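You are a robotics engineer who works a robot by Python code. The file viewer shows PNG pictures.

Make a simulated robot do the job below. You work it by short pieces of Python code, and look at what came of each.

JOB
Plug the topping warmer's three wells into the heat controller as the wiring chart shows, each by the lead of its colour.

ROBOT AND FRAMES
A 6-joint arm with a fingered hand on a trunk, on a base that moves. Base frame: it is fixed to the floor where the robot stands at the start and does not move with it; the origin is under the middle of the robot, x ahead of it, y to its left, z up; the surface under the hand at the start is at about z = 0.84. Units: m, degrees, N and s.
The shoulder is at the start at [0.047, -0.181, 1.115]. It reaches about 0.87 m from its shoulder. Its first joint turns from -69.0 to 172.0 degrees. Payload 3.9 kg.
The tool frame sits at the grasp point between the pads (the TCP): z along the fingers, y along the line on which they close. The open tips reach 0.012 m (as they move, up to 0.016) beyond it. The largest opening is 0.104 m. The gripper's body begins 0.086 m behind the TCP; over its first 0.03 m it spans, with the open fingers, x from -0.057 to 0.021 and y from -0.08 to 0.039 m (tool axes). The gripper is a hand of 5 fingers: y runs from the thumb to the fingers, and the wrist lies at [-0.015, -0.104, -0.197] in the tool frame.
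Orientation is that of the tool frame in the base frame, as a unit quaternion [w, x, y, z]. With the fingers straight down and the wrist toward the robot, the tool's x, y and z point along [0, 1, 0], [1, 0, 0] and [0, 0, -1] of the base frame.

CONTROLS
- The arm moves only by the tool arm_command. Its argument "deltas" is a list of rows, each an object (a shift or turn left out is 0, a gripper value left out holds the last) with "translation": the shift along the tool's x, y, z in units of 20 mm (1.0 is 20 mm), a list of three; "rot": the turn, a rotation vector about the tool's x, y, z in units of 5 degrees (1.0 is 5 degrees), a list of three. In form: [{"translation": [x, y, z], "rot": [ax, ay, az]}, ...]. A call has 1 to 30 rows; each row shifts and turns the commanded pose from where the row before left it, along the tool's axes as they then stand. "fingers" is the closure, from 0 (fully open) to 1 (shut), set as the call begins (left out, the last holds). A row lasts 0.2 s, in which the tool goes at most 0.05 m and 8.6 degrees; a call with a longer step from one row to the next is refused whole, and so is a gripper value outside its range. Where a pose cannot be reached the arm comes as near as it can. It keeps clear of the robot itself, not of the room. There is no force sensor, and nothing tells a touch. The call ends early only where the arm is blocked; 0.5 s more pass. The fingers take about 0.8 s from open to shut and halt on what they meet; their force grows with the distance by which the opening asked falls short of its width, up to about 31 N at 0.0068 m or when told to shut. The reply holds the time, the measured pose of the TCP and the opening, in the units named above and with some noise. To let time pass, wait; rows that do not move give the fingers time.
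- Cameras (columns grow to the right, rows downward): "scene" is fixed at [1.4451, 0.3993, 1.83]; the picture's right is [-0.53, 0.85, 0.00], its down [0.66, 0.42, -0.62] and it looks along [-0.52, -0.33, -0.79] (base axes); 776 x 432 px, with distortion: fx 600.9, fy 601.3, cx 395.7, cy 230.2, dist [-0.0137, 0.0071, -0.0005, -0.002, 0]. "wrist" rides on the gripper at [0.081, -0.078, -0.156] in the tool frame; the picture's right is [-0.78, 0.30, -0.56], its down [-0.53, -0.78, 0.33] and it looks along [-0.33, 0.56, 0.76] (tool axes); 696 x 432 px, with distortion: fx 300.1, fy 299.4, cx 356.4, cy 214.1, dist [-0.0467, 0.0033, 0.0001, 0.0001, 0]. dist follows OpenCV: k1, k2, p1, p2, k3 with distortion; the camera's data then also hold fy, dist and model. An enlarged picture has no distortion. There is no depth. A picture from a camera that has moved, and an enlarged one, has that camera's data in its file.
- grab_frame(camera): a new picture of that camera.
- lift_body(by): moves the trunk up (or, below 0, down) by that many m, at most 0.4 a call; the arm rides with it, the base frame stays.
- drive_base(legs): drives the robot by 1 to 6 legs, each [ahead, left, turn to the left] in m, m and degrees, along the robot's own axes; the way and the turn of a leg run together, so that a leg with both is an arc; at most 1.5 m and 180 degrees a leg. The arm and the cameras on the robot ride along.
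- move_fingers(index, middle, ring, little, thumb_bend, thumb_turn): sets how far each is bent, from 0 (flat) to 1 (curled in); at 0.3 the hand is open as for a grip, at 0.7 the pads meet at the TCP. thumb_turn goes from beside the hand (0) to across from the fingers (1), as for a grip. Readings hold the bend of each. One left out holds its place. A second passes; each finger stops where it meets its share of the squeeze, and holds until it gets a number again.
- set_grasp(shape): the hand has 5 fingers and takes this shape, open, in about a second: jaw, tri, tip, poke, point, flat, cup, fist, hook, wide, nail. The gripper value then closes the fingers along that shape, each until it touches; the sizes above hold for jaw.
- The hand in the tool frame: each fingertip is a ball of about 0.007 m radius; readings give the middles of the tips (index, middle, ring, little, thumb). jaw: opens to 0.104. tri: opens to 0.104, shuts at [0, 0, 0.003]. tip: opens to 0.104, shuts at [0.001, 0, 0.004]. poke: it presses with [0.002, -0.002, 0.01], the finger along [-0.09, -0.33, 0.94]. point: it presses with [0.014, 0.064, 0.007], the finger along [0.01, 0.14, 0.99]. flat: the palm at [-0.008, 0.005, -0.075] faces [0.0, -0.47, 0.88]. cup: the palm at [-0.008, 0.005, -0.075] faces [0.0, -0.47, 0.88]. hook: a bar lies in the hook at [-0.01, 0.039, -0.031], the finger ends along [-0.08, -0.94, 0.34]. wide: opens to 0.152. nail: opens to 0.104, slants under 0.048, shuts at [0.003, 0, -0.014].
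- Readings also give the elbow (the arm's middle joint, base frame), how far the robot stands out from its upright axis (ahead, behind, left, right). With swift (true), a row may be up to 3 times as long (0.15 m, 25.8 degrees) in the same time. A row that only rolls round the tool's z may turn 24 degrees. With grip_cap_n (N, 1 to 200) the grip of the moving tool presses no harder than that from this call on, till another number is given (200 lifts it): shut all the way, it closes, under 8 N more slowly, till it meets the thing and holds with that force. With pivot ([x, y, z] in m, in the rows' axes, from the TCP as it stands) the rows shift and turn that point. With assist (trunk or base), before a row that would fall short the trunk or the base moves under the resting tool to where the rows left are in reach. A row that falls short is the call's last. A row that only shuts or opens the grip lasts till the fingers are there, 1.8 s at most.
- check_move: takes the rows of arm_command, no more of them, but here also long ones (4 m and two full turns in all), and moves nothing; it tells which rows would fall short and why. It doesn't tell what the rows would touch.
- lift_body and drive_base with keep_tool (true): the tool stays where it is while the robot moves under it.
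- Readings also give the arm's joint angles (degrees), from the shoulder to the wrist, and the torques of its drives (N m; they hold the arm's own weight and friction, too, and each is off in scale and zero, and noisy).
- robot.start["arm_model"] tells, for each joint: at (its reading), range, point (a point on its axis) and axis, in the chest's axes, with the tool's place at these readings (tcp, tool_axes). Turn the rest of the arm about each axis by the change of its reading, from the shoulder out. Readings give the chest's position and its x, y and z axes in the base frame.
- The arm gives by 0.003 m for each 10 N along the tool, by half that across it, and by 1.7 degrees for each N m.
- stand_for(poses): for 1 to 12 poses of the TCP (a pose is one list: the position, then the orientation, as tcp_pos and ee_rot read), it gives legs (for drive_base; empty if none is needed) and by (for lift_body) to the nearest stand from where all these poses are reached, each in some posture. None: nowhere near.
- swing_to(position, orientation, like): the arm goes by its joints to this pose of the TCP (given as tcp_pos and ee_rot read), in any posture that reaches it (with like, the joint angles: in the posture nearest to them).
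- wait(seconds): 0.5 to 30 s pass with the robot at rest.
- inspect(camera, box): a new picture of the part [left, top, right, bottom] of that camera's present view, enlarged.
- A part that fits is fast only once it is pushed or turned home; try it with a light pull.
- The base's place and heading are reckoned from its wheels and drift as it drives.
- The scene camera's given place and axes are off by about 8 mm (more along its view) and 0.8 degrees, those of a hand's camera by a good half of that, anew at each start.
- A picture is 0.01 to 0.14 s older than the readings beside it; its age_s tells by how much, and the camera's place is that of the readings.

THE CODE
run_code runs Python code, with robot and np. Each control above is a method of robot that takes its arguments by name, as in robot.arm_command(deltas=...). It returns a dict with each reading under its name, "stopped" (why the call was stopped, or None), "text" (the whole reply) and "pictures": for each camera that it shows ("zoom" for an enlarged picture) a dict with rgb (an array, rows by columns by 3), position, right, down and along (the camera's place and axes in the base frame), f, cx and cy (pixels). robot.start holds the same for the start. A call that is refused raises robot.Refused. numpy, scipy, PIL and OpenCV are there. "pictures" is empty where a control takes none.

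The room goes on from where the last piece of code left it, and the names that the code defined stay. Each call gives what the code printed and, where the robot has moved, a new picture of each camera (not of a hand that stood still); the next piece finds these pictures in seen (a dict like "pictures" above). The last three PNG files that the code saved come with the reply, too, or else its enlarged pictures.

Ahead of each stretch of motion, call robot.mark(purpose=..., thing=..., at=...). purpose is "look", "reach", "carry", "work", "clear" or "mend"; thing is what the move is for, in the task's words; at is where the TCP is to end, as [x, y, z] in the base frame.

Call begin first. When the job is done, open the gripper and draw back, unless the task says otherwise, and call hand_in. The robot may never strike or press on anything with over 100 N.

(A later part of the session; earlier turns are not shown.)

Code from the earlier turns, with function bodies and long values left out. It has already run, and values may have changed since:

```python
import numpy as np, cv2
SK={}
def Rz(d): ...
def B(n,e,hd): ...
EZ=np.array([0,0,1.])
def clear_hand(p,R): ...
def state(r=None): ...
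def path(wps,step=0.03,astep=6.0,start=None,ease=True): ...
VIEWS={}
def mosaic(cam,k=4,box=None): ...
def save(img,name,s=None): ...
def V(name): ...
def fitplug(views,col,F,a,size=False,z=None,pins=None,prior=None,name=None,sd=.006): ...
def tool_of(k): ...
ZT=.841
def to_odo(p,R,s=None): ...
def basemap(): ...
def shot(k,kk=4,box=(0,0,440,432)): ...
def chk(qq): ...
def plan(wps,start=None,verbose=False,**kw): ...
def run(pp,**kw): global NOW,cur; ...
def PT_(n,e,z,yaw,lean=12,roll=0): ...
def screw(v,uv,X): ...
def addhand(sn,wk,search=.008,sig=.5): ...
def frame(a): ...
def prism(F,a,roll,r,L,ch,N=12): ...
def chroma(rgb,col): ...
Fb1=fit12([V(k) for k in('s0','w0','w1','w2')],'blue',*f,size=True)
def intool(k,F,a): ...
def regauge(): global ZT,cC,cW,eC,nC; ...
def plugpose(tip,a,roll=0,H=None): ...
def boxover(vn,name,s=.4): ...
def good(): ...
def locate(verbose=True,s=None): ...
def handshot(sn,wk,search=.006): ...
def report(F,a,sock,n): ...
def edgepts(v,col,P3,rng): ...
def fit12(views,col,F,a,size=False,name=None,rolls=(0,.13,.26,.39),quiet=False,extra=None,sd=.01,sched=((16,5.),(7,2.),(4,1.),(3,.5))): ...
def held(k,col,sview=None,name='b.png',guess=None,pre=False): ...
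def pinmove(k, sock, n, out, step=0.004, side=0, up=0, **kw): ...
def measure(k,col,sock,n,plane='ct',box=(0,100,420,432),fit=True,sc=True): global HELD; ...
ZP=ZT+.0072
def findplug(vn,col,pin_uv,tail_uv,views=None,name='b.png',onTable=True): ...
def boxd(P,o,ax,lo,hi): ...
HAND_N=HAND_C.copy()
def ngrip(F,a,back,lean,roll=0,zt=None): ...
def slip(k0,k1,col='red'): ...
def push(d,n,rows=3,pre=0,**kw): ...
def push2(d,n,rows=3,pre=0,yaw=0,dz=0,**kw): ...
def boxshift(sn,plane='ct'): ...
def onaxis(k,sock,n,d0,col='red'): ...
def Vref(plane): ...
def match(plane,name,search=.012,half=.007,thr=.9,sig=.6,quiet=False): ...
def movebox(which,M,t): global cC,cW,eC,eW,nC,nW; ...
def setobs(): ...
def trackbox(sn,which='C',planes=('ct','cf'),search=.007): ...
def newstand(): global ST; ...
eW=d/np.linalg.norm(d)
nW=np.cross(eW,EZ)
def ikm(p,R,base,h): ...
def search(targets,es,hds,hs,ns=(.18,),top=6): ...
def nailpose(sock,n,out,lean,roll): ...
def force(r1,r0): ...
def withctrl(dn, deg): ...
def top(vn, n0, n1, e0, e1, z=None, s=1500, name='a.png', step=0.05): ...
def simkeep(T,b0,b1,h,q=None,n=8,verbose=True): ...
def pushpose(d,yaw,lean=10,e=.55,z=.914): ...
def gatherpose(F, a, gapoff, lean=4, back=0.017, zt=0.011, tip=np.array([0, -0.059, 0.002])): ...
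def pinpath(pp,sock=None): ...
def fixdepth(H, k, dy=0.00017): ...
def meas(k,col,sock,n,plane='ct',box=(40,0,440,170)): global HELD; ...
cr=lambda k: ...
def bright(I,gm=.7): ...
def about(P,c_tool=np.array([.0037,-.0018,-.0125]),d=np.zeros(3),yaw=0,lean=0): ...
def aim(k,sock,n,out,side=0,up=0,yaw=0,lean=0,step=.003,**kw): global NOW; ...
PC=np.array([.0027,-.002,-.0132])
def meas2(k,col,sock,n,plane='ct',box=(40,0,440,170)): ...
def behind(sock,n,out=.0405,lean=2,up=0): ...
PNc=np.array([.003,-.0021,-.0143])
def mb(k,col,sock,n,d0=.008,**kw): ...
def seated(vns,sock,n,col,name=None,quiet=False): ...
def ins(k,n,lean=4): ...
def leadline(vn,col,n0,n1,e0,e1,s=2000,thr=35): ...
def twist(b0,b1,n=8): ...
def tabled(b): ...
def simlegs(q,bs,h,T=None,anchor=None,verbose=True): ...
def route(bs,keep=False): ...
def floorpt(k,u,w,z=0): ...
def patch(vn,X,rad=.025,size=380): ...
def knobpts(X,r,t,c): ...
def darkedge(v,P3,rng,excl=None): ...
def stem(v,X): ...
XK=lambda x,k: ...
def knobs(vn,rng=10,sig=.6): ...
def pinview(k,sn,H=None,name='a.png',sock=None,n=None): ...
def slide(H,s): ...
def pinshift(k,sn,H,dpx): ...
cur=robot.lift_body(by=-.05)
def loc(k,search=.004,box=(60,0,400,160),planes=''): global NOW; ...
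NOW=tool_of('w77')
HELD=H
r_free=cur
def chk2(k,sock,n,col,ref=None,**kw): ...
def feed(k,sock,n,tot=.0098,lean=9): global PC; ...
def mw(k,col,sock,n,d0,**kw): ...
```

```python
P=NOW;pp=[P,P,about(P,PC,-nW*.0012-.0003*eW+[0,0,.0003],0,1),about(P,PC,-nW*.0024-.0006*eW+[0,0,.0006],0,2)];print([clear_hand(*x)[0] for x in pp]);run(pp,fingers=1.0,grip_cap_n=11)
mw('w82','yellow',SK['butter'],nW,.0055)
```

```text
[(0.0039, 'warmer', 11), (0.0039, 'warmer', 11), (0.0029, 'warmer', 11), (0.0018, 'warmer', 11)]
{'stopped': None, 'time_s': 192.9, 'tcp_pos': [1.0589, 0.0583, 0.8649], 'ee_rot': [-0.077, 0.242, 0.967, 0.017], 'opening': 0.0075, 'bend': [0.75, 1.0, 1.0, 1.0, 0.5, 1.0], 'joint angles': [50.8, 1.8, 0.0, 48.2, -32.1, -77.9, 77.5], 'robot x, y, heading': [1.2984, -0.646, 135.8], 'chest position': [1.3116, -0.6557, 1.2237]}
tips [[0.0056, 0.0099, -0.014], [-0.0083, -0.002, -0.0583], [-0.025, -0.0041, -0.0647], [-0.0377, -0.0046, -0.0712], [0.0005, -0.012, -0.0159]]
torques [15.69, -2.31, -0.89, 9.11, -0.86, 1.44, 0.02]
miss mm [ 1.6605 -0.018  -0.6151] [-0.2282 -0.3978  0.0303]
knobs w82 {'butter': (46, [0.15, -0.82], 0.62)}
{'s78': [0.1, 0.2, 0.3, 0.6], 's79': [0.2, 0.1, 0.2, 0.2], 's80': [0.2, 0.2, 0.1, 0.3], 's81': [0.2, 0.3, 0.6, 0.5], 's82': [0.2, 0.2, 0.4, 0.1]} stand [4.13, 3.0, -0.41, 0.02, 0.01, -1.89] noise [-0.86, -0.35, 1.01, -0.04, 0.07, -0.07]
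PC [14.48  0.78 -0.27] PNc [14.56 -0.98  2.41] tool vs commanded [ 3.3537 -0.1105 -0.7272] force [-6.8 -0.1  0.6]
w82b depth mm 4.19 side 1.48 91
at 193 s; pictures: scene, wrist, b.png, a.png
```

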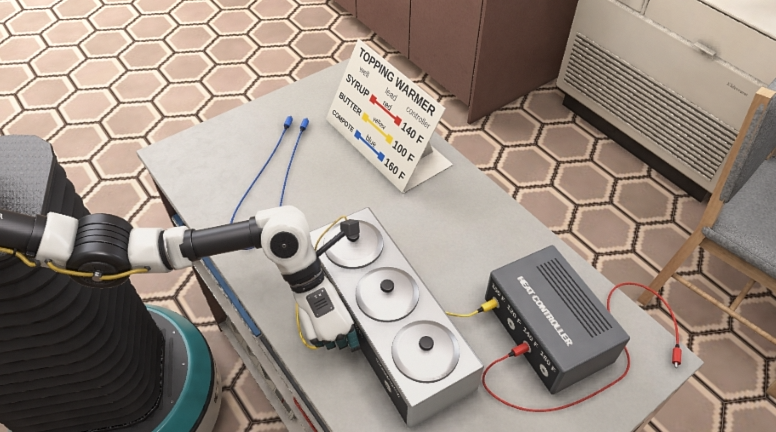

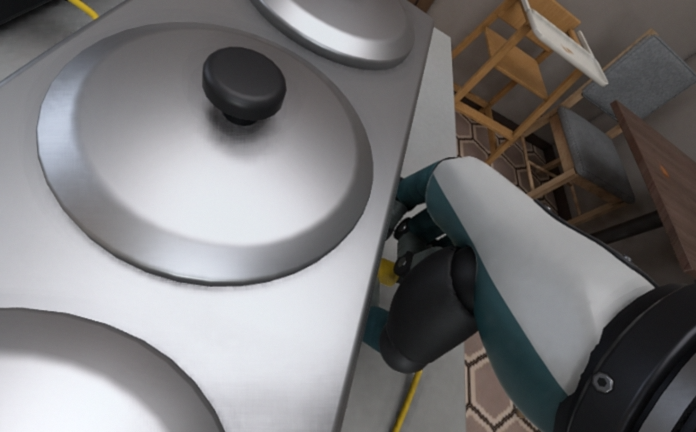

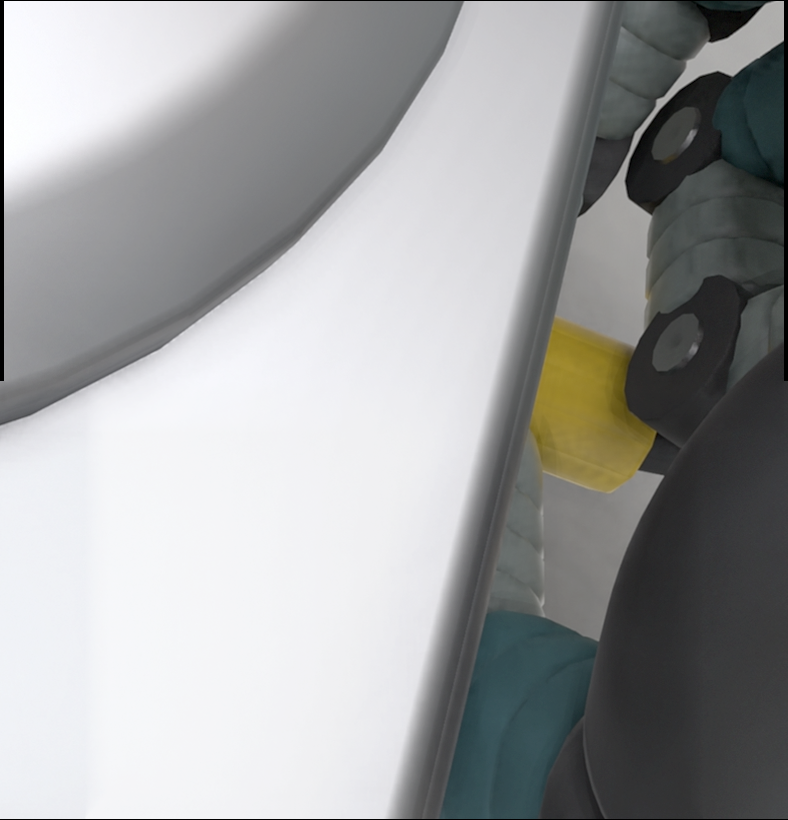

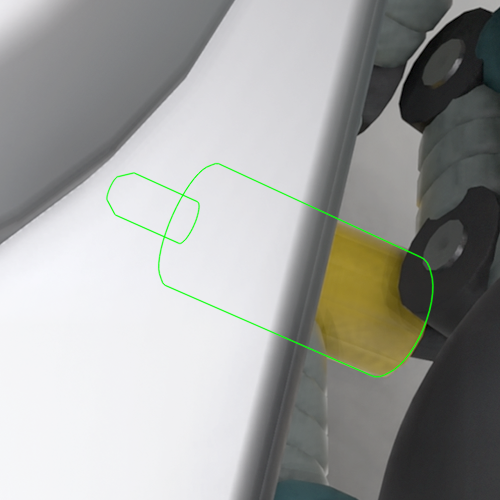

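```python
PNc=np.array([.003,-.0014,-.0147])
P=NOW;Bh=behind(SK['butter'],nW,.0405,3);P1=(P[0]+.0028*nW,P[1]);pp=[P,P1,P1]+path([Bh],start=P1,step=.008,astep=3)[1:];print([clear_hand(*x)[0] for x in pp])
run(pp,fingers=.80)
mw('w83','yellow',SK['butter'],nW,.0055)
VIEWS['s83c']=mosaic('scene',6,(290,285,419,357));save(bright(VIEWS['s83c']['rgb']),'c.png',1.5)
```

```text
[(0.0018, 'warmer', 11), (0.0046, 'warmer', 11), (0.0046, 'warmer', 11), (0.0114, 'warmer', 11), (0.0173, 'warmer', 2), (0.022, 'warmer', 2), (0.0265, 'warmer', 3)]
{'stopped': None, 'time_s': 195.2, 'tcp_pos': [1.0839, 0.046, 0.864], 'ee_rot': [-0.022, 0.218, 0.976, 0.006], 'opening': 0.0208, 'bend': [0.72, 0.93, 0.95, 0.96, 0.5, 1.0], 'joint angles': [48.5, 2.4, 0.0, 52.7, -32.2, -82.7, 70.1], 'robot x, y, heading': [1.2983, -0.646, 135.8], 'chest position': [1.3111, -0.6561, 1.2218]}
tips [[0.0026, 0.0175, -0.0138], [-0.0086, -0.0041, -0.0481], [-0.025, -0.0065, -0.0565], [-0.0355, -0.0075, -0.0615], [0.0022, -0.0182, -0.0143]]
torques [13.52, 0.14, -0.12, 7.43, -1.26, 0.2, -0.01]
miss mm [-1.6619 -0.7479  1.6654] [-0.0501 -0.3911  0.0757]
knobs w83 {'butter': (17, [0.06, 0.19], 1.14)}
{'s79': [0.2, 0.1, 0.2, 0.2], 's80': [0.2, 0.2, 0.1, 0.3], 's81': [0.2, 0.3, 0.5, 0.5], 's82': [0.3, 0.2, 0.4, 0.1], 's83': [0.1, 0.1, 0.1, 0.1]} stand [3.96, 3.04, -0.4, 0.02, 0.02, -1.85] noise [-0.09, -0.56, 0.49, 0.06, -0.08, -0.01]
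PC [39.84  0.83 -2.73] PNc [39.75 -0.24  0.35] tool vs commanded [-0.7401  0.1161  0.3576] force [-0.9  1.3 -1.1]
w83b depth mm 4.61 side 0.35 162
at 195 s; pictures: scene, wrist, b.png, a.png, c.png
```

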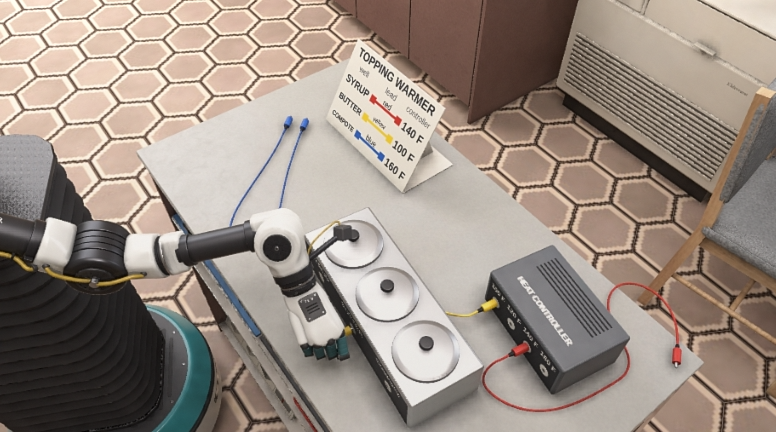

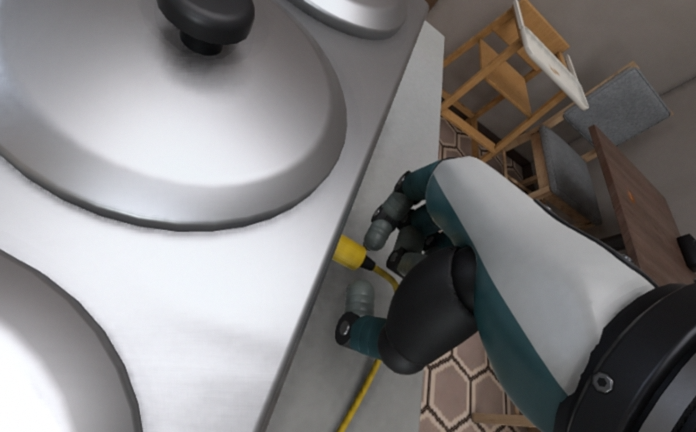

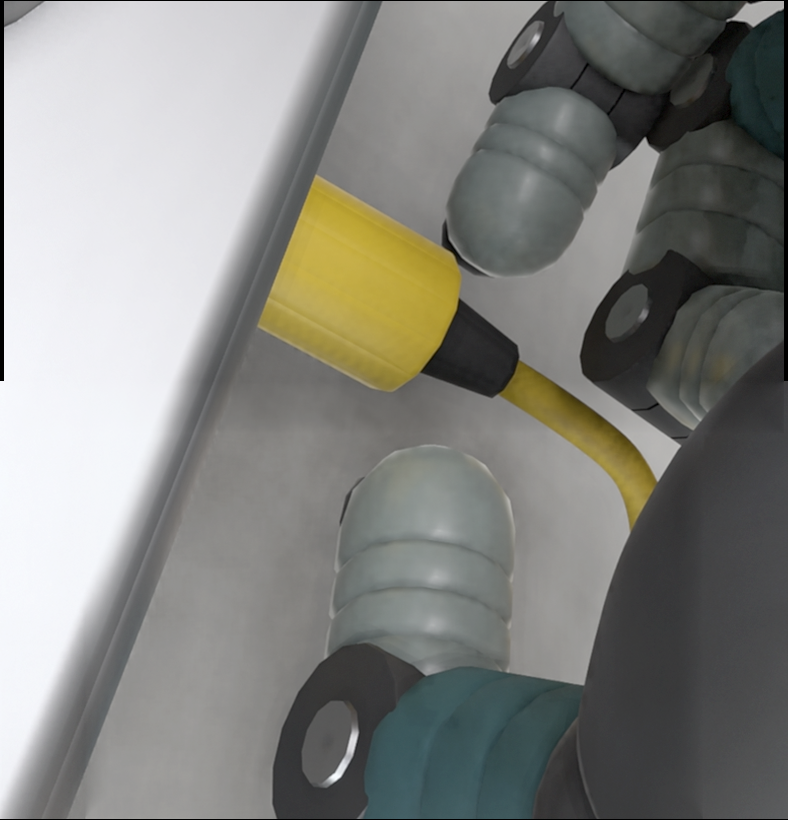

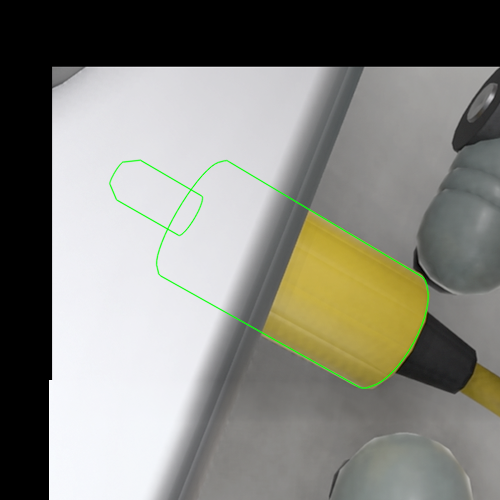

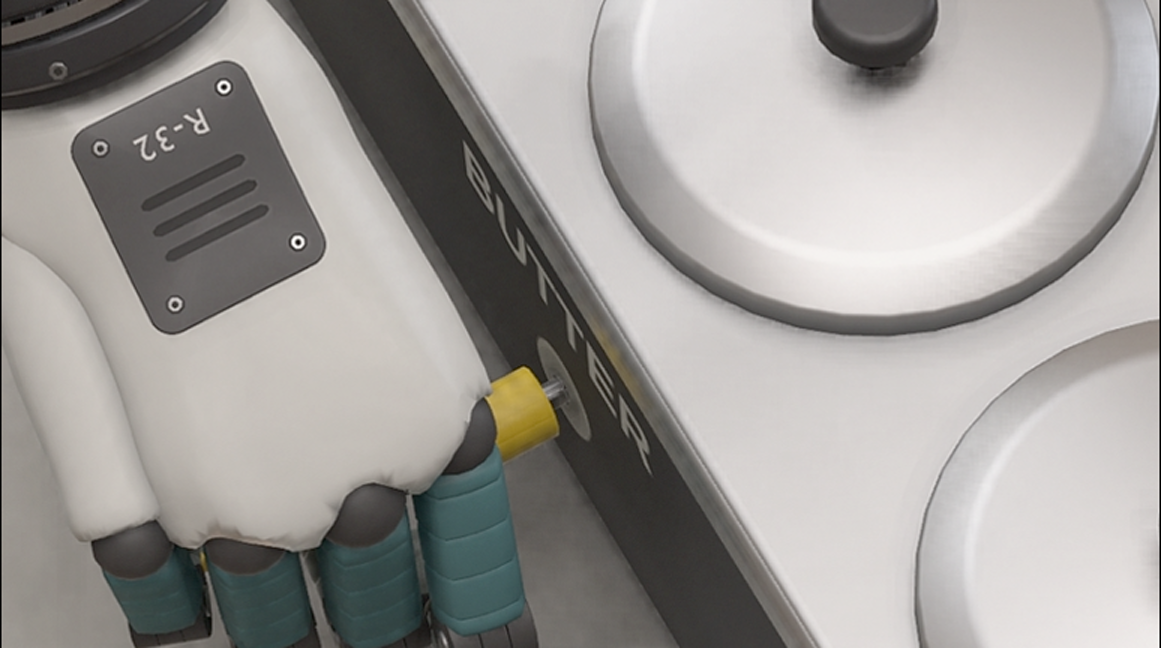

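```python
P=NOW;P1=(P[0]+.0013*nW+.0003*eW,P[1]);run([P,P1,P1],fingers=1.0,grip_cap_n=6)
print(cur['fingertips'])
P2=about(P1,PNc,-.008*nW,0,.7);P3=about(P1,PNc,-.0155*nW,0,1.5);run([P1,P2,P3,P3])
mw('w84','yellow',SK['butter'],nW,.008)
VIEWS['s84c']=mosaic('scene',6,(290,285,419,357));save(bright(VIEWS['s84c']['rgb']),'c.png',1.5)
def knobshift(sn='sK'):
    VIEWS[sn]=mosaic('scene',6,(320,215,470,380));knobs(sn,rng=8)
knobshift()
```

```text
{'stopped': None, 'time_s': 196.0, 'tcp_pos': [1.0844, 0.0459, 0.8637], 'ee_rot': [-0.022, 0.218, 0.976, 0.006], 'opening': 0.0049, 'bend': [0.75, 0.93, 0.95, 0.96, 0.5, 1.0], 'joint angles': [48.3, 2.5, 0.0, 53.1, -32.1, -82.9, 70.0], 'robot x, y, heading': [1.2983, -0.646, 135.8], 'chest position': [1.3111, -0.656, 1.2218]}
tips [[0.0037, 0.0079, -0.0131], [-0.0078, -0.0043, -0.0477], [-0.025, -0.0065, -0.0565], [-0.0355, -0.0075, -0.0615], [0.0025, -0.0121, -0.0151]]
torques [13.68, 0.73, -0.83, 7.66, -1.18, 0.21, -0.05]
miss mm [-2.447  -0.3695  1.358 ] [-0.0493 -0.3877  0.1165]
[[0.0037, 0.0079, -0.0131], [-0.0078, -0.0043, -0.0477], [-0.025, -0.0065, -0.0565], [-0.0355, -0.0075, -0.0615], [0.0025, -0.0121, -0.0151]]
{'stopped': None, 'time_s': 197.2, 'tcp_pos': [1.0774, 0.0531, 0.8615], 'ee_rot': [-0.032, 0.221, 0.975, 0.007], 'opening': 0.0011, 'bend': [0.75, 0.99, 1.0, 1.0, 0.5, 1.0], 'joint angles': [50.4, 2.3, 0.0, 48.6, -32.3, -80.4, 72.2], 'robot x, y, heading': [1.2985, -0.646, 135.7], 'chest position': [1.3147, -0.6567, 1.2226]}
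tips [[0.0045, 0.0061, -0.0131], [-0.0083, -0.003, -0.0562], [-0.0248, -0.0069, -0.0627], [-0.0359, -0.0067, -0.068], [0.002, -0.0104, -0.0156]]
torques [16.96, -5.94, -0.69, 10.11, -0.42, 2.74, 0.3]
miss mm [ 4.9267 -0.1979 -0.7843] [-0.347  -0.6357 -0.2398]
knobs w84 {'butter': (22, [0.0, 0.06], 0.55)}
{'s80': [0.2, 0.2, 0.1, 0.3], 's81': [0.2, 0.3, 0.6, 0.5], 's82': [0.2, 0.2, 0.4, 0.1], 's83': [0.1, 0.1, 0.1, 0.1], 's84': [0.2, 0.1, 0.0, 0.3]} stand [4.08, 3.16, -0.45, 0.02, 0.02, -1.87] noise [0.11, -0.34, 0.78, -0.0, -0.01, 0.0]
PC [31.7   3.49 -4.4 ] PNc [31.66  2.43 -1.32] tool vs commanded [ 5.8548 -0.6408 -1.2999] force [-13.9   0.4   0.2]
w84b depth mm 9.18 side 1.54 82
knobs sK {'syrup': (21, [0.1, 0.04], 0.1), 'butter': (56, [0.01, -0.0], 0.12), 'compote': (54, [0.02, -0.0], 0.19)}
at 197 s; pictures: scene, wrist, b.png, a.png, c.png
```

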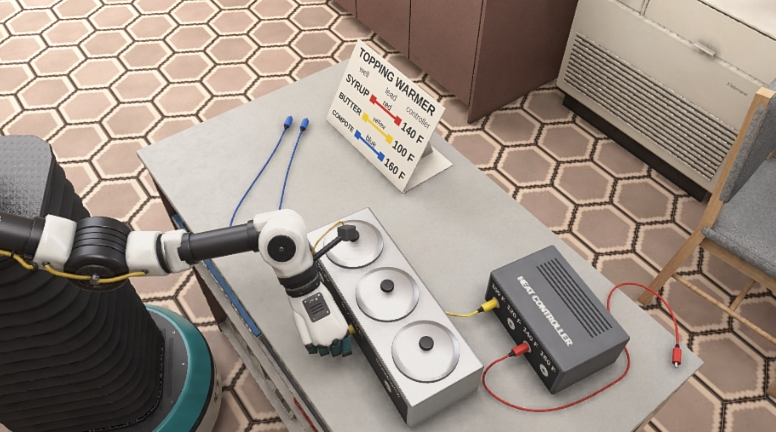

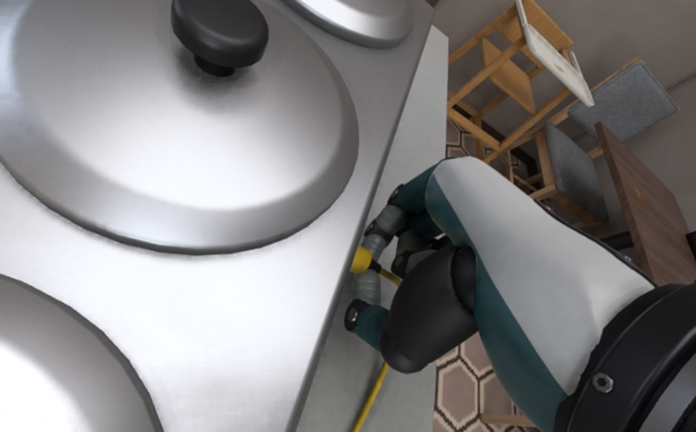

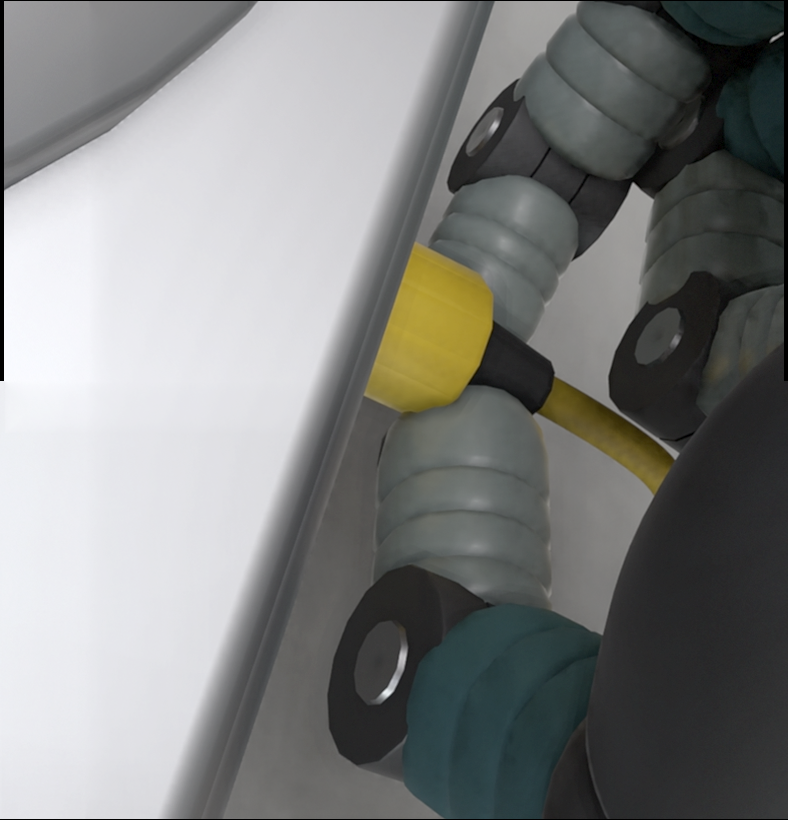

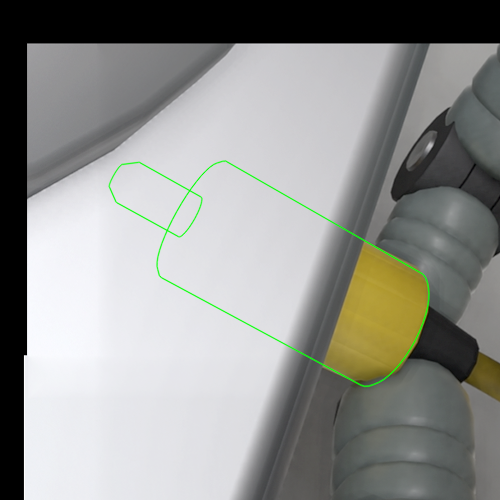

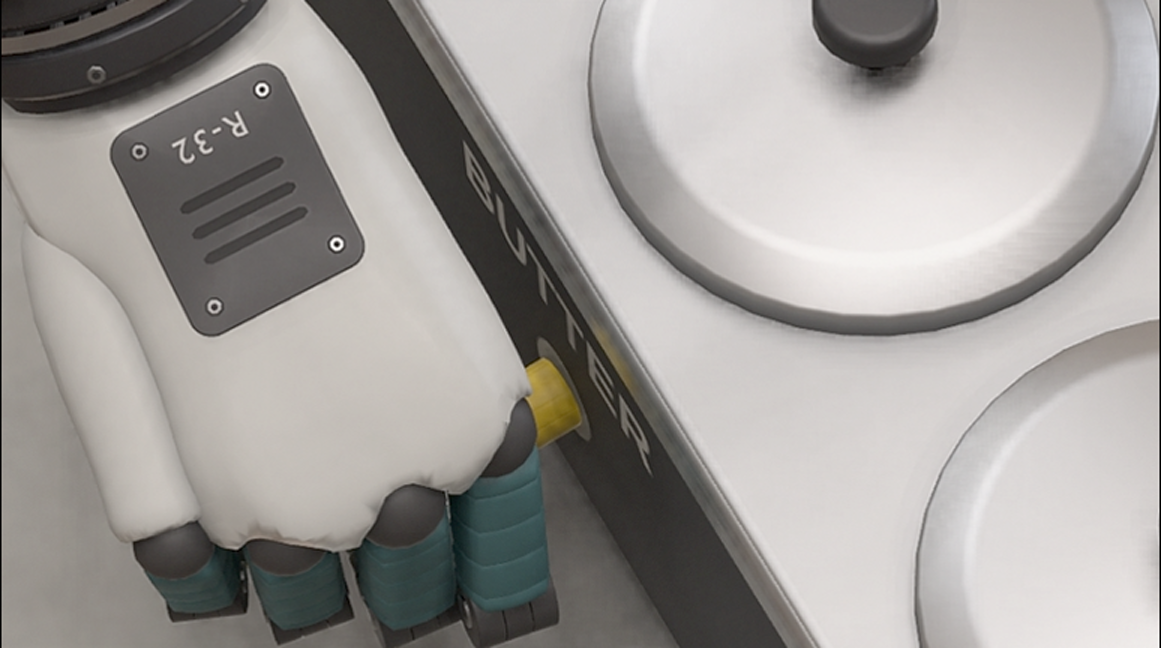

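```python
seated(['s84c','w84b'],SK['butter'],nW,'yellow','a.png');seated(['s83c','w83b'],SK['butter'],nW,'yellow','b.png')
I,M=patch('s84c',SK['butter'],.016,700);save(bright(I),'c.png')
```

```text
yellow gap mm 0.28 yaw -4.4 pitch 1.9 off [-0.09  0.2 ] cost 0.51 [29, 73]
yellow gap mm 2.66 yaw -0.3 pitch -1.0 off [-0.07 -0.1 ] cost 0.20 [36, 130]
at 197 s; pictures: a.png, b.png, c.png
```

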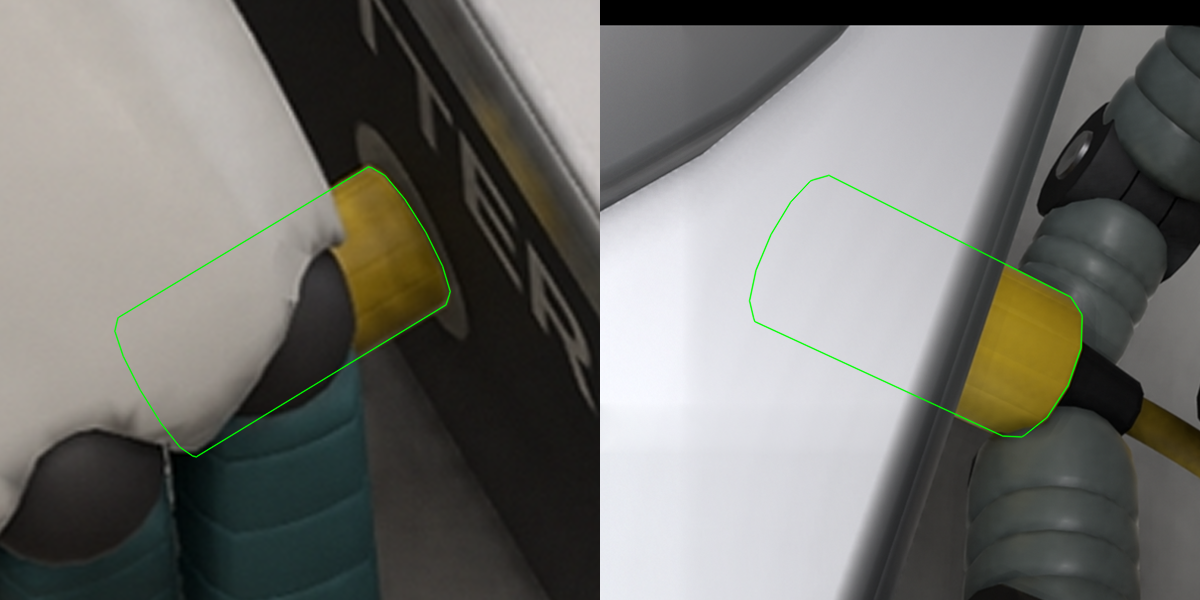

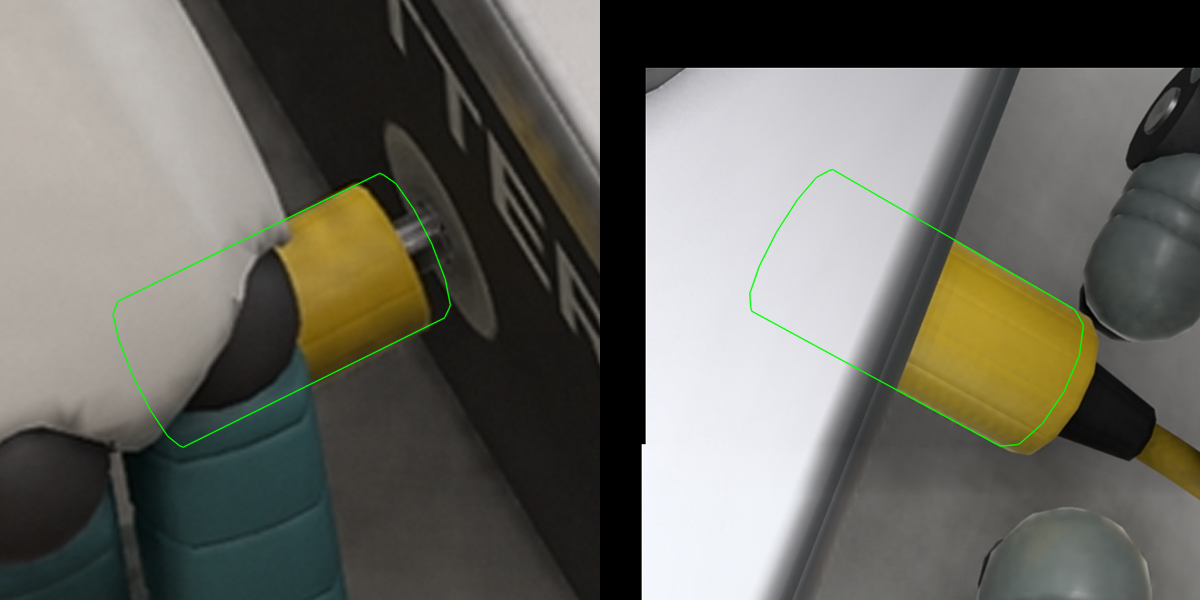

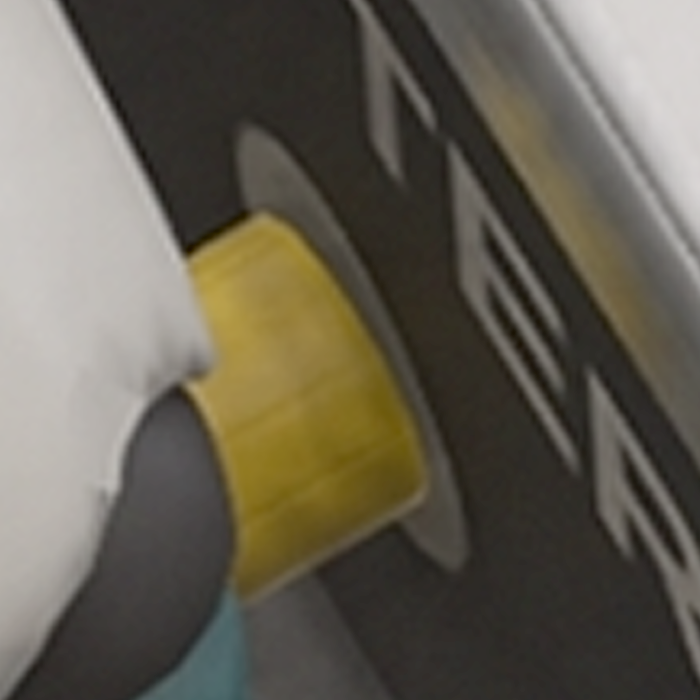

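```python
P=NOW;P1=(P[0]-.0024*eW+[0,0,.0012]-.001*nW,P[1]);run([P,P1,P1])
mw('w85','yellow',SK['butter'],nW,.009)
VIEWS['s85c']=mosaic('scene',6,(290,285,419,357));seated(['s85c','w85b'],SK['butter'],nW,'yellow','a.png');I,M=patch('s85c',SK['butter'],.016,700);save(bright(I),'c.png')
```

```text
{'stopped': None, 'time_s': 197.9, 'tcp_pos': [1.0775, 0.0518, 0.8621], 'ee_rot': [-0.034, 0.221, 0.975, 0.01], 'opening': 0.001, 'bend': [0.75, 1.0, 1.0, 1.0, 0.5, 1.0], 'joint angles': [50.0, 2.2, 0.0, 49.3, -32.5, -80.5, 72.2], 'robot x, y, heading': [1.2983, -0.646, 135.8], 'chest position': [1.3148, -0.6566, 1.2226]}
tips [[0.0045, 0.0061, -0.0131], [-0.0084, -0.0025, -0.0587], [-0.025, -0.0051, -0.0646], [-0.0375, -0.0056, -0.0703], [0.002, -0.0104, -0.0156]]
torques [17.13, -8.15, -0.68, 9.88, -0.37, 2.87, 0.3]
miss mm [ 7.0293  0.2625 -1.4494] [ 0.045  -0.4976 -0.2649]
knobs w85 {'butter': (28, [-0.04, 0.48], 1.05)}
{'s81': [0.2, 0.3, 0.6, 0.5], 's82': [0.3, 0.2, 0.4, 0.1], 's83': [0.1, 0.1, 0.1, 0.1], 's84': [0.2, 0.1, 0.1, 0.3], 's85': [0.1, 0.2, 0.1, 0.4]} stand [4.08, 3.18, -0.42, 0.02, 0.02, -1.86] noise [0.42, -0.21, 0.3, 0.04, -0.07, 0.03]
PC [31.78  2.11 -3.96] PNc [31.75  1.03 -0.88] tool vs commanded [ 7.2768 -0.1964 -2.0625] force [-14.8  -0.9   0.5]
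w85b depth mm 9.03 side 0.76 88
yellow gap mm 0.21 yaw -1.7 pitch 0.5 off [-0.05  0.18] cost 0.52 [36, 87]
at 198 s; pictures: scene, wrist, b.png, a.png, c.png
```

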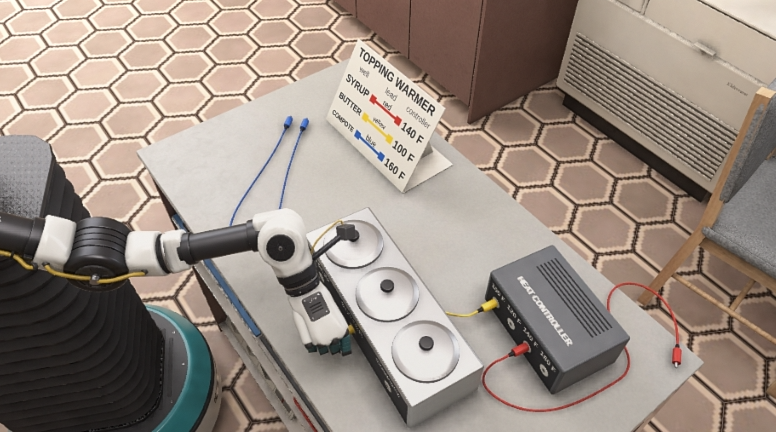

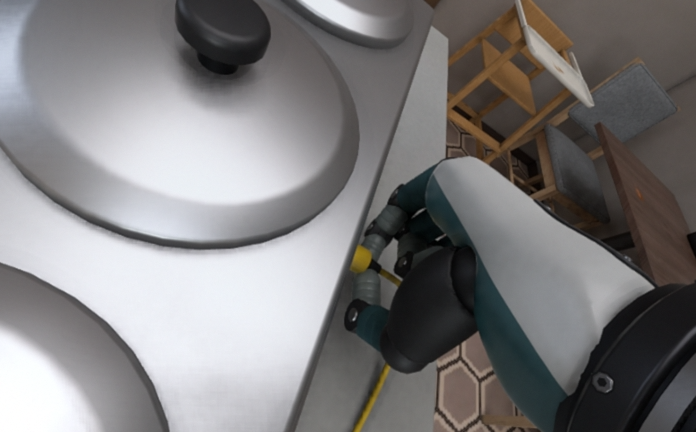

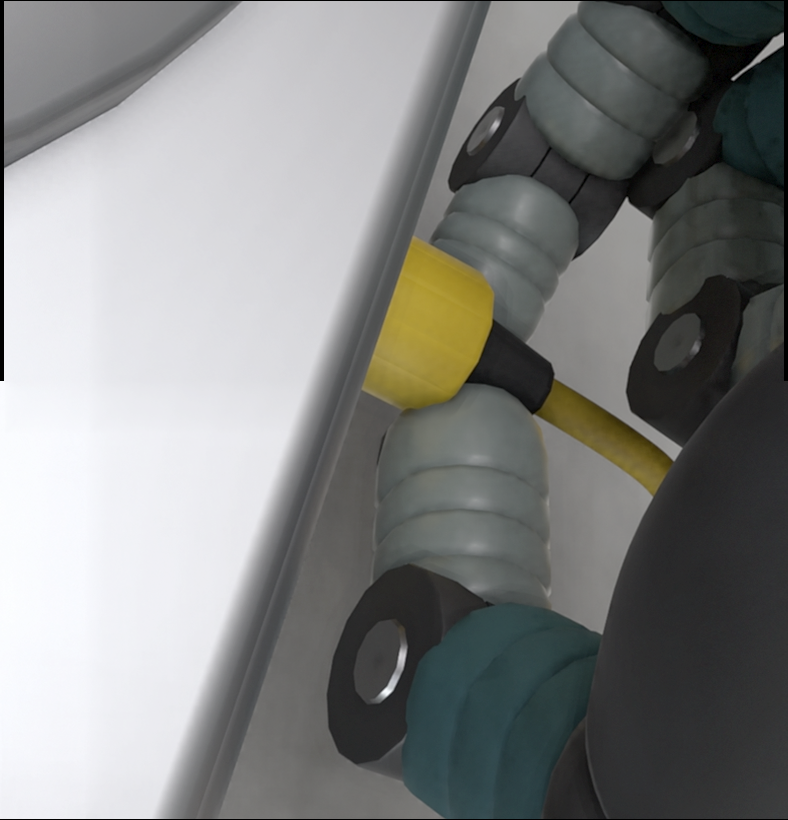

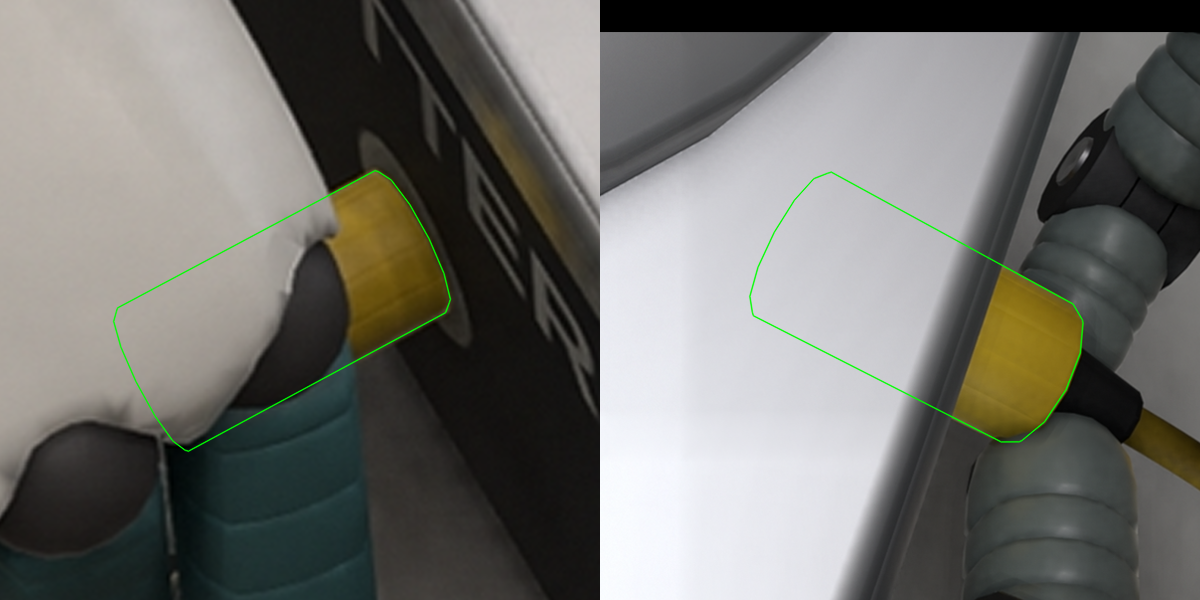

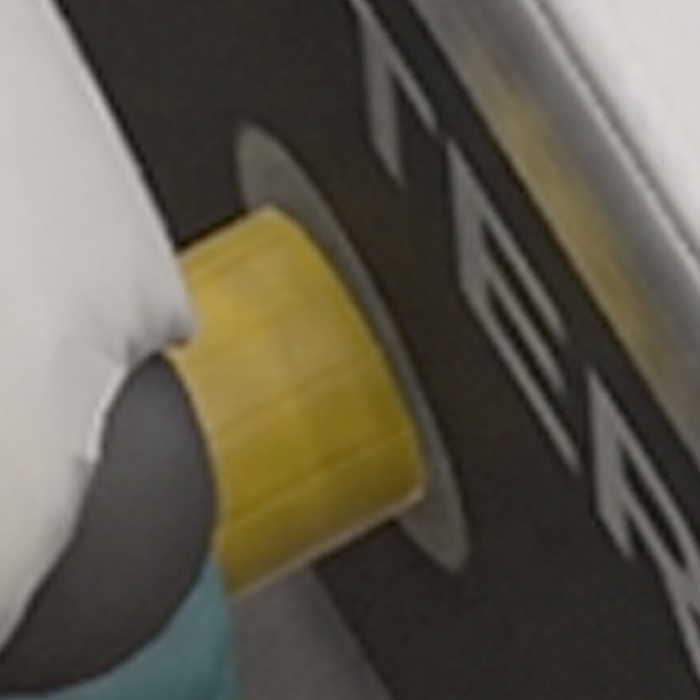

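```python
VIEWS['s86']=mosaic('scene',6,(235,95,364,167));save(VIEWS['s86'],'c.png');ex=lambda F,a:[(F[2]-ZP+.0003)/.0005,a[2]/.02]
B1=fit12([V('s86')],'blue',*Fb1,name='a.png',extra=ex);yb=np.cross(-EZ,B1[1])
B2=fit12([V('s86')],'blue',*fitplug([V('s86')],'blue',Fb1[0]+.037*yb,Fb1[1],z=ZP),name='b.png',extra=ex);print('sep',(B2[0]-B1[0])@yb,(B2[0]-B1[0])@B1[1])
HAND=HAND_N;Gb=ngrip(B1[0]-.032*yb,Rz(8)@B1[1],.018,6,zt=ZT+.0078);Gs=(Gb[0]-.01*yb+[0,0,.03],Rz(-8)@Gb[1]);print(clear_hand(*Gb))
search([Gb,Gs,(Gb[0]+[0,0,.13],Gb[1])],(-.45,-.35,-.25,-.15),(145,155,165,175),(.1026,),ns=(1.36,1.41),top=8)
print('compote');search(ins('compote',nW,1),(-.1,-.05,0,.05),(128,135,142),(.1026,),ns=(1.41,1.45),top=5)
```

```text
blue front ne [ 0.7448 -0.1511  0.8444] yaw -158.2 pitch 0.1 roll 4 r 0.00740 L 0.02790 cost 0.240 [93] [-0.  0.]
blue front [ 0.6265 -0.3705  0.8447] ne [ 0.7177 -0.1214  0.8447] yaw -158.0 pitch -0.1 r 0.0073 L 0.0278
blue front ne [ 0.7177 -0.1217  0.8444] yaw -158.2 pitch 0.1 roll 4 r 0.00740 L 0.02790 cost 0.241 [92] [-0.  0.]
sep 0.0400359734135397 -9.933766184277591e-05
[(0.0063, 'table', 11), (0.0591, 'sign', 0)]
(np.float64(21.4), 1.41, -0.45, 165, 0.1026, [([32, 9, 76, -13, -75, 45], (0.079, 'table')), ([34, 7, 79, -19, -82, 51], (0.078, 'table')), ([42, 10, 86, -11, -94, 39], (0.088, 'table'))])
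(np.float64(17.6), 1.41, -0.45, 155, 0.1026, [([40, -3, 64, -21, -69, 40], (0.098, 'table')), ([41, -5, 68, -27, -76, 47], (0.099, 'table')), ([48, -3, 76, -20, -87, 34], (0.113, 'table'))])
(np.float64(16.7), 1.41, -0.45, 175, 0.1026, [([22, 24, 86, -3, -79, 55], (0.076, 'table')), ([24, 21, 89, -9, -88, 60], (0.07, 'table')), ([31, 28, 97, 2, -98, 50], (0.082, 'table'))])
(np.float64(16.2), 1.41, -0.35, 165, 0.1026, [([33, -4, 75, -27, -76, 48], (0.081, 'table')), ([35, -7, 76, -33, -82, 54], (0.083, 'table')), ([43, -5, 85, -26, -94, 40], (0.091, 'table'))])
(np.float64(16.2), 1.36, -0.45, 155, 0.1026, [([31, -3, 80, -20, -75, 37], (0.067, 'table')), ([32, -6, 83, -27, -81, 43], (0.067, 'table')), ([41, -4, 90, -20, -94, 31], (0.077, 'table'))])
(np.float64(15.1), 1.36, -0.45, 165, 0.1026, [([23, 10, 90, -12, -80, 45], (0.057, 'table')), ([25, 7, 93, -19, -87, 50], (0.052, 'table')), ([34, 12, 100, -10, -100, 39], (0.058, 'table'))])
(np.float64(14.5), 1.41, -0.35, 175, 0.1026, [([26, 8, 85, -18, -82, 54], (0.063, 'table')), ([29, 6, 87, -24, -89, 59], (0.061, 'table')), ([37, 10, 95, -17, -101, 46], (0.066, 'table'))])
(np.float64(13.7), 1.41, -0.25, 175, 0.1026, [([30, -5, 78, -32, -80, 57], (0.071, 'table')), ([33, -8, 79, -38, -87, 62], (0.075, 'table')), ([41, -6, 88, -33, -98, 47], (0.081, 'table'))])
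compote
(np.float64(24.8), 1.41, -0.1, 135, 0.1026, [([52, 11, 44, -26, -78, 67], (0.094, 'warmer')), ([57, 10, 35, -27, -72, 71], (0.086, 'warmer')), ([57, 12, 54, -25, -90, 60], (0.182, 'knobs'))])
(np.float64(24.1), 1.45, -0.1, 142, 0.1026, [([54, 16, 38, -24, -76, 71], (0.094, 'warmer')), ([61, 15, 26, -26, -69, 75], (0.086, 'warmer')), ([59, 18, 49, -23, -89, 63], (0.182, 'knobs'))])
(np.float64(23.5), 1.45, -0.05, 135, 0.1026, [([54, 5, 42, -32, -79, 71], (0.094, 'warmer')), ([59, 4, 32, -32, -73, 76], (0.086, 'warmer')), ([59, 5, 52, -31, -92, 63], (0.182, 'knobs'))])
(np.float64(21.4), 1.41, -0.05, 128, 0.1026, [([51, -1, 47, -34, -80, 67], (0.094, 'warmer')), ([55, -2, 39, -34, -75, 72], (0.086, 'warmer')), ([57, -1, 56, -33, -92, 59], (0.182, 'knobs'))])
(np.float64(19.5), 1.41, -0.1, 142, 0.1026, [([45, 20, 55, -19, -83, 68], (0.094, 'warmer')), ([49, 18, 48, -20, -78, 70], (0.086, 'warmer')), ([51, 21, 63, -19, -95, 61], (0.182, 'knobs'))])
at 198 s; pictures: c.png, a.png, b.png
```

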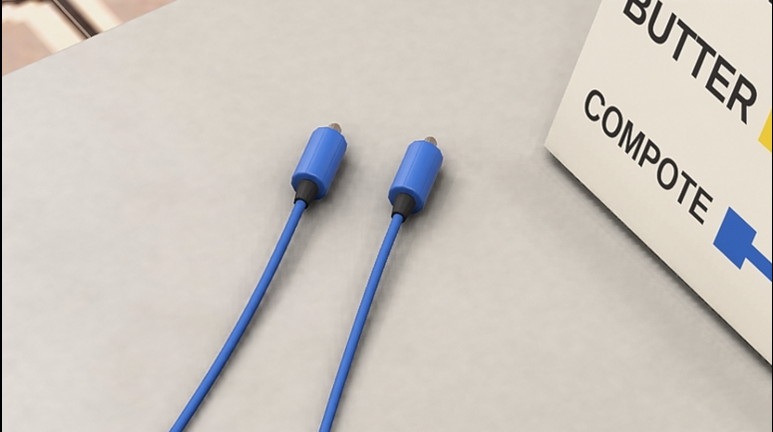

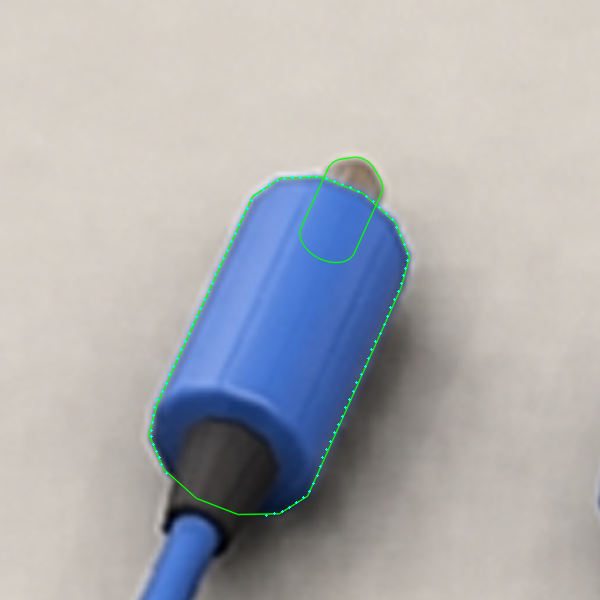

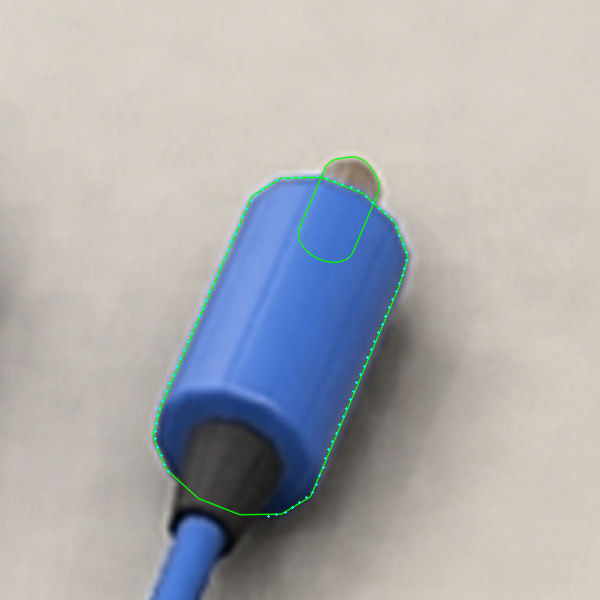

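```python
Up=PT_(1.0,.425,.985,156,4)
robot.mark(purpose='clear',thing='yellow plug in BUTTER',at=to_odo(*Up)[0].tolist())
P=NOW;P1=(P[0]+.011*nW,P[1]);run([P,(P[0]+.006*nW,P[1]),P1]);print('force',force(cur,r_free))
HAND=HAND_N;pp=plan([(P1[0]+.002*nW+[0,0,.004],P[1],.004),(P1[0]+.006*nW+[0,0,.035],P[1],.018),Up]);run(pp,fingers=.74)
VIEWS['s87']=mosaic('scene',6,(290,295,419,400));seated(['s87'],SK['butter'],nW,'yellow','a.png')
BB=B(1.41,-.38,168);simlegs(state()[4],[basemap(),BB],state()[3],None)
```

```text
{'stopped': None, 'time_s': 198.8, 'tcp_pos': [1.0778, 0.0471, 0.8636], 'ee_rot': [-0.037, 0.217, 0.975, 0.009], 'opening': 0.0009, 'bend': [0.75, 1.0, 1.0, 1.0, 0.5, 1.0], 'joint angles': [48.1, 2.2, 0.0, 53.4, -31.9, -81.9, 70.9], 'robot x, y, heading': [1.2981, -0.6459, 135.8], 'chest position': [1.3088, -0.6544, 1.2225]}
tips [[0.0045, 0.0061, -0.0131], [-0.0084, -0.0025, -0.0587], [-0.025, -0.0051, -0.0646], [-0.0375, -0.0056, -0.0703], [0.0032, -0.0102, -0.0165]]
torques [14.09, -0.04, -0.52, 7.82, -1.38, -0.02, -0.07]
miss mm [-2.5651  0.6236  0.0546] [ 0.039  -0.1344  0.2009]
force [ 0.3 -0.4  0.7]
rows 6 err,marg,arm,hand,dq [0, 18, (0.096, 'warmer', 0), (0.0246, 'warmer', 3, 0), 4] end q [ 53.   4.  67. -30. -97.  58.]
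check: every row is in reach
{'stopped': None, 'time_s': 200.6, 'tcp_pos': [1.0874, 0.0403, 0.9863], 'ee_rot': [-0.03, 0.19, 0.981, 0.007], 'opening': 0.0267, 'bend': [0.71, 0.93, 0.95, 0.96, 0.5, 1.0], 'joint angles': [54.0, 3.0, 0.0, 66.9, -30.6, -97.0, 57.5], 'robot x, y, heading': [1.2983, -0.646, 135.8], 'chest position': [1.3113, -0.6566, 1.2225]}
tips [[0.0016, 0.0207, -0.0137], [-0.0083, -0.0048, -0.048], [-0.0249, -0.0069, -0.0551], [-0.0358, -0.0081, -0.0623], [0.001, -0.022, -0.0148]]
torques [13.48, 0.54, -0.91, 6.72, -1.12, 0.41, 0.01]
miss mm [-2.8788 -0.8934  0.6964] [-0.0444 -0.4604  0.2173]
yellow gap mm 0.25 yaw 2.0 pitch -1.1 off [-0.25  0.13] cost 0.22 [125]
  to [ 1.41 -0.38] 168 tcp [ 0.735 -0.138  0.991] -170 err,marg,arm,hand,body,table,lead,J4 [0, 99, (0.132, 'table'), (0.043, 'knobs', 1), 18.0, 0.014, 0, 67, 67] [ 54.   3.  67. -31. -97.  58.]
at 201 s; pictures: scene, wrist, a.png
```

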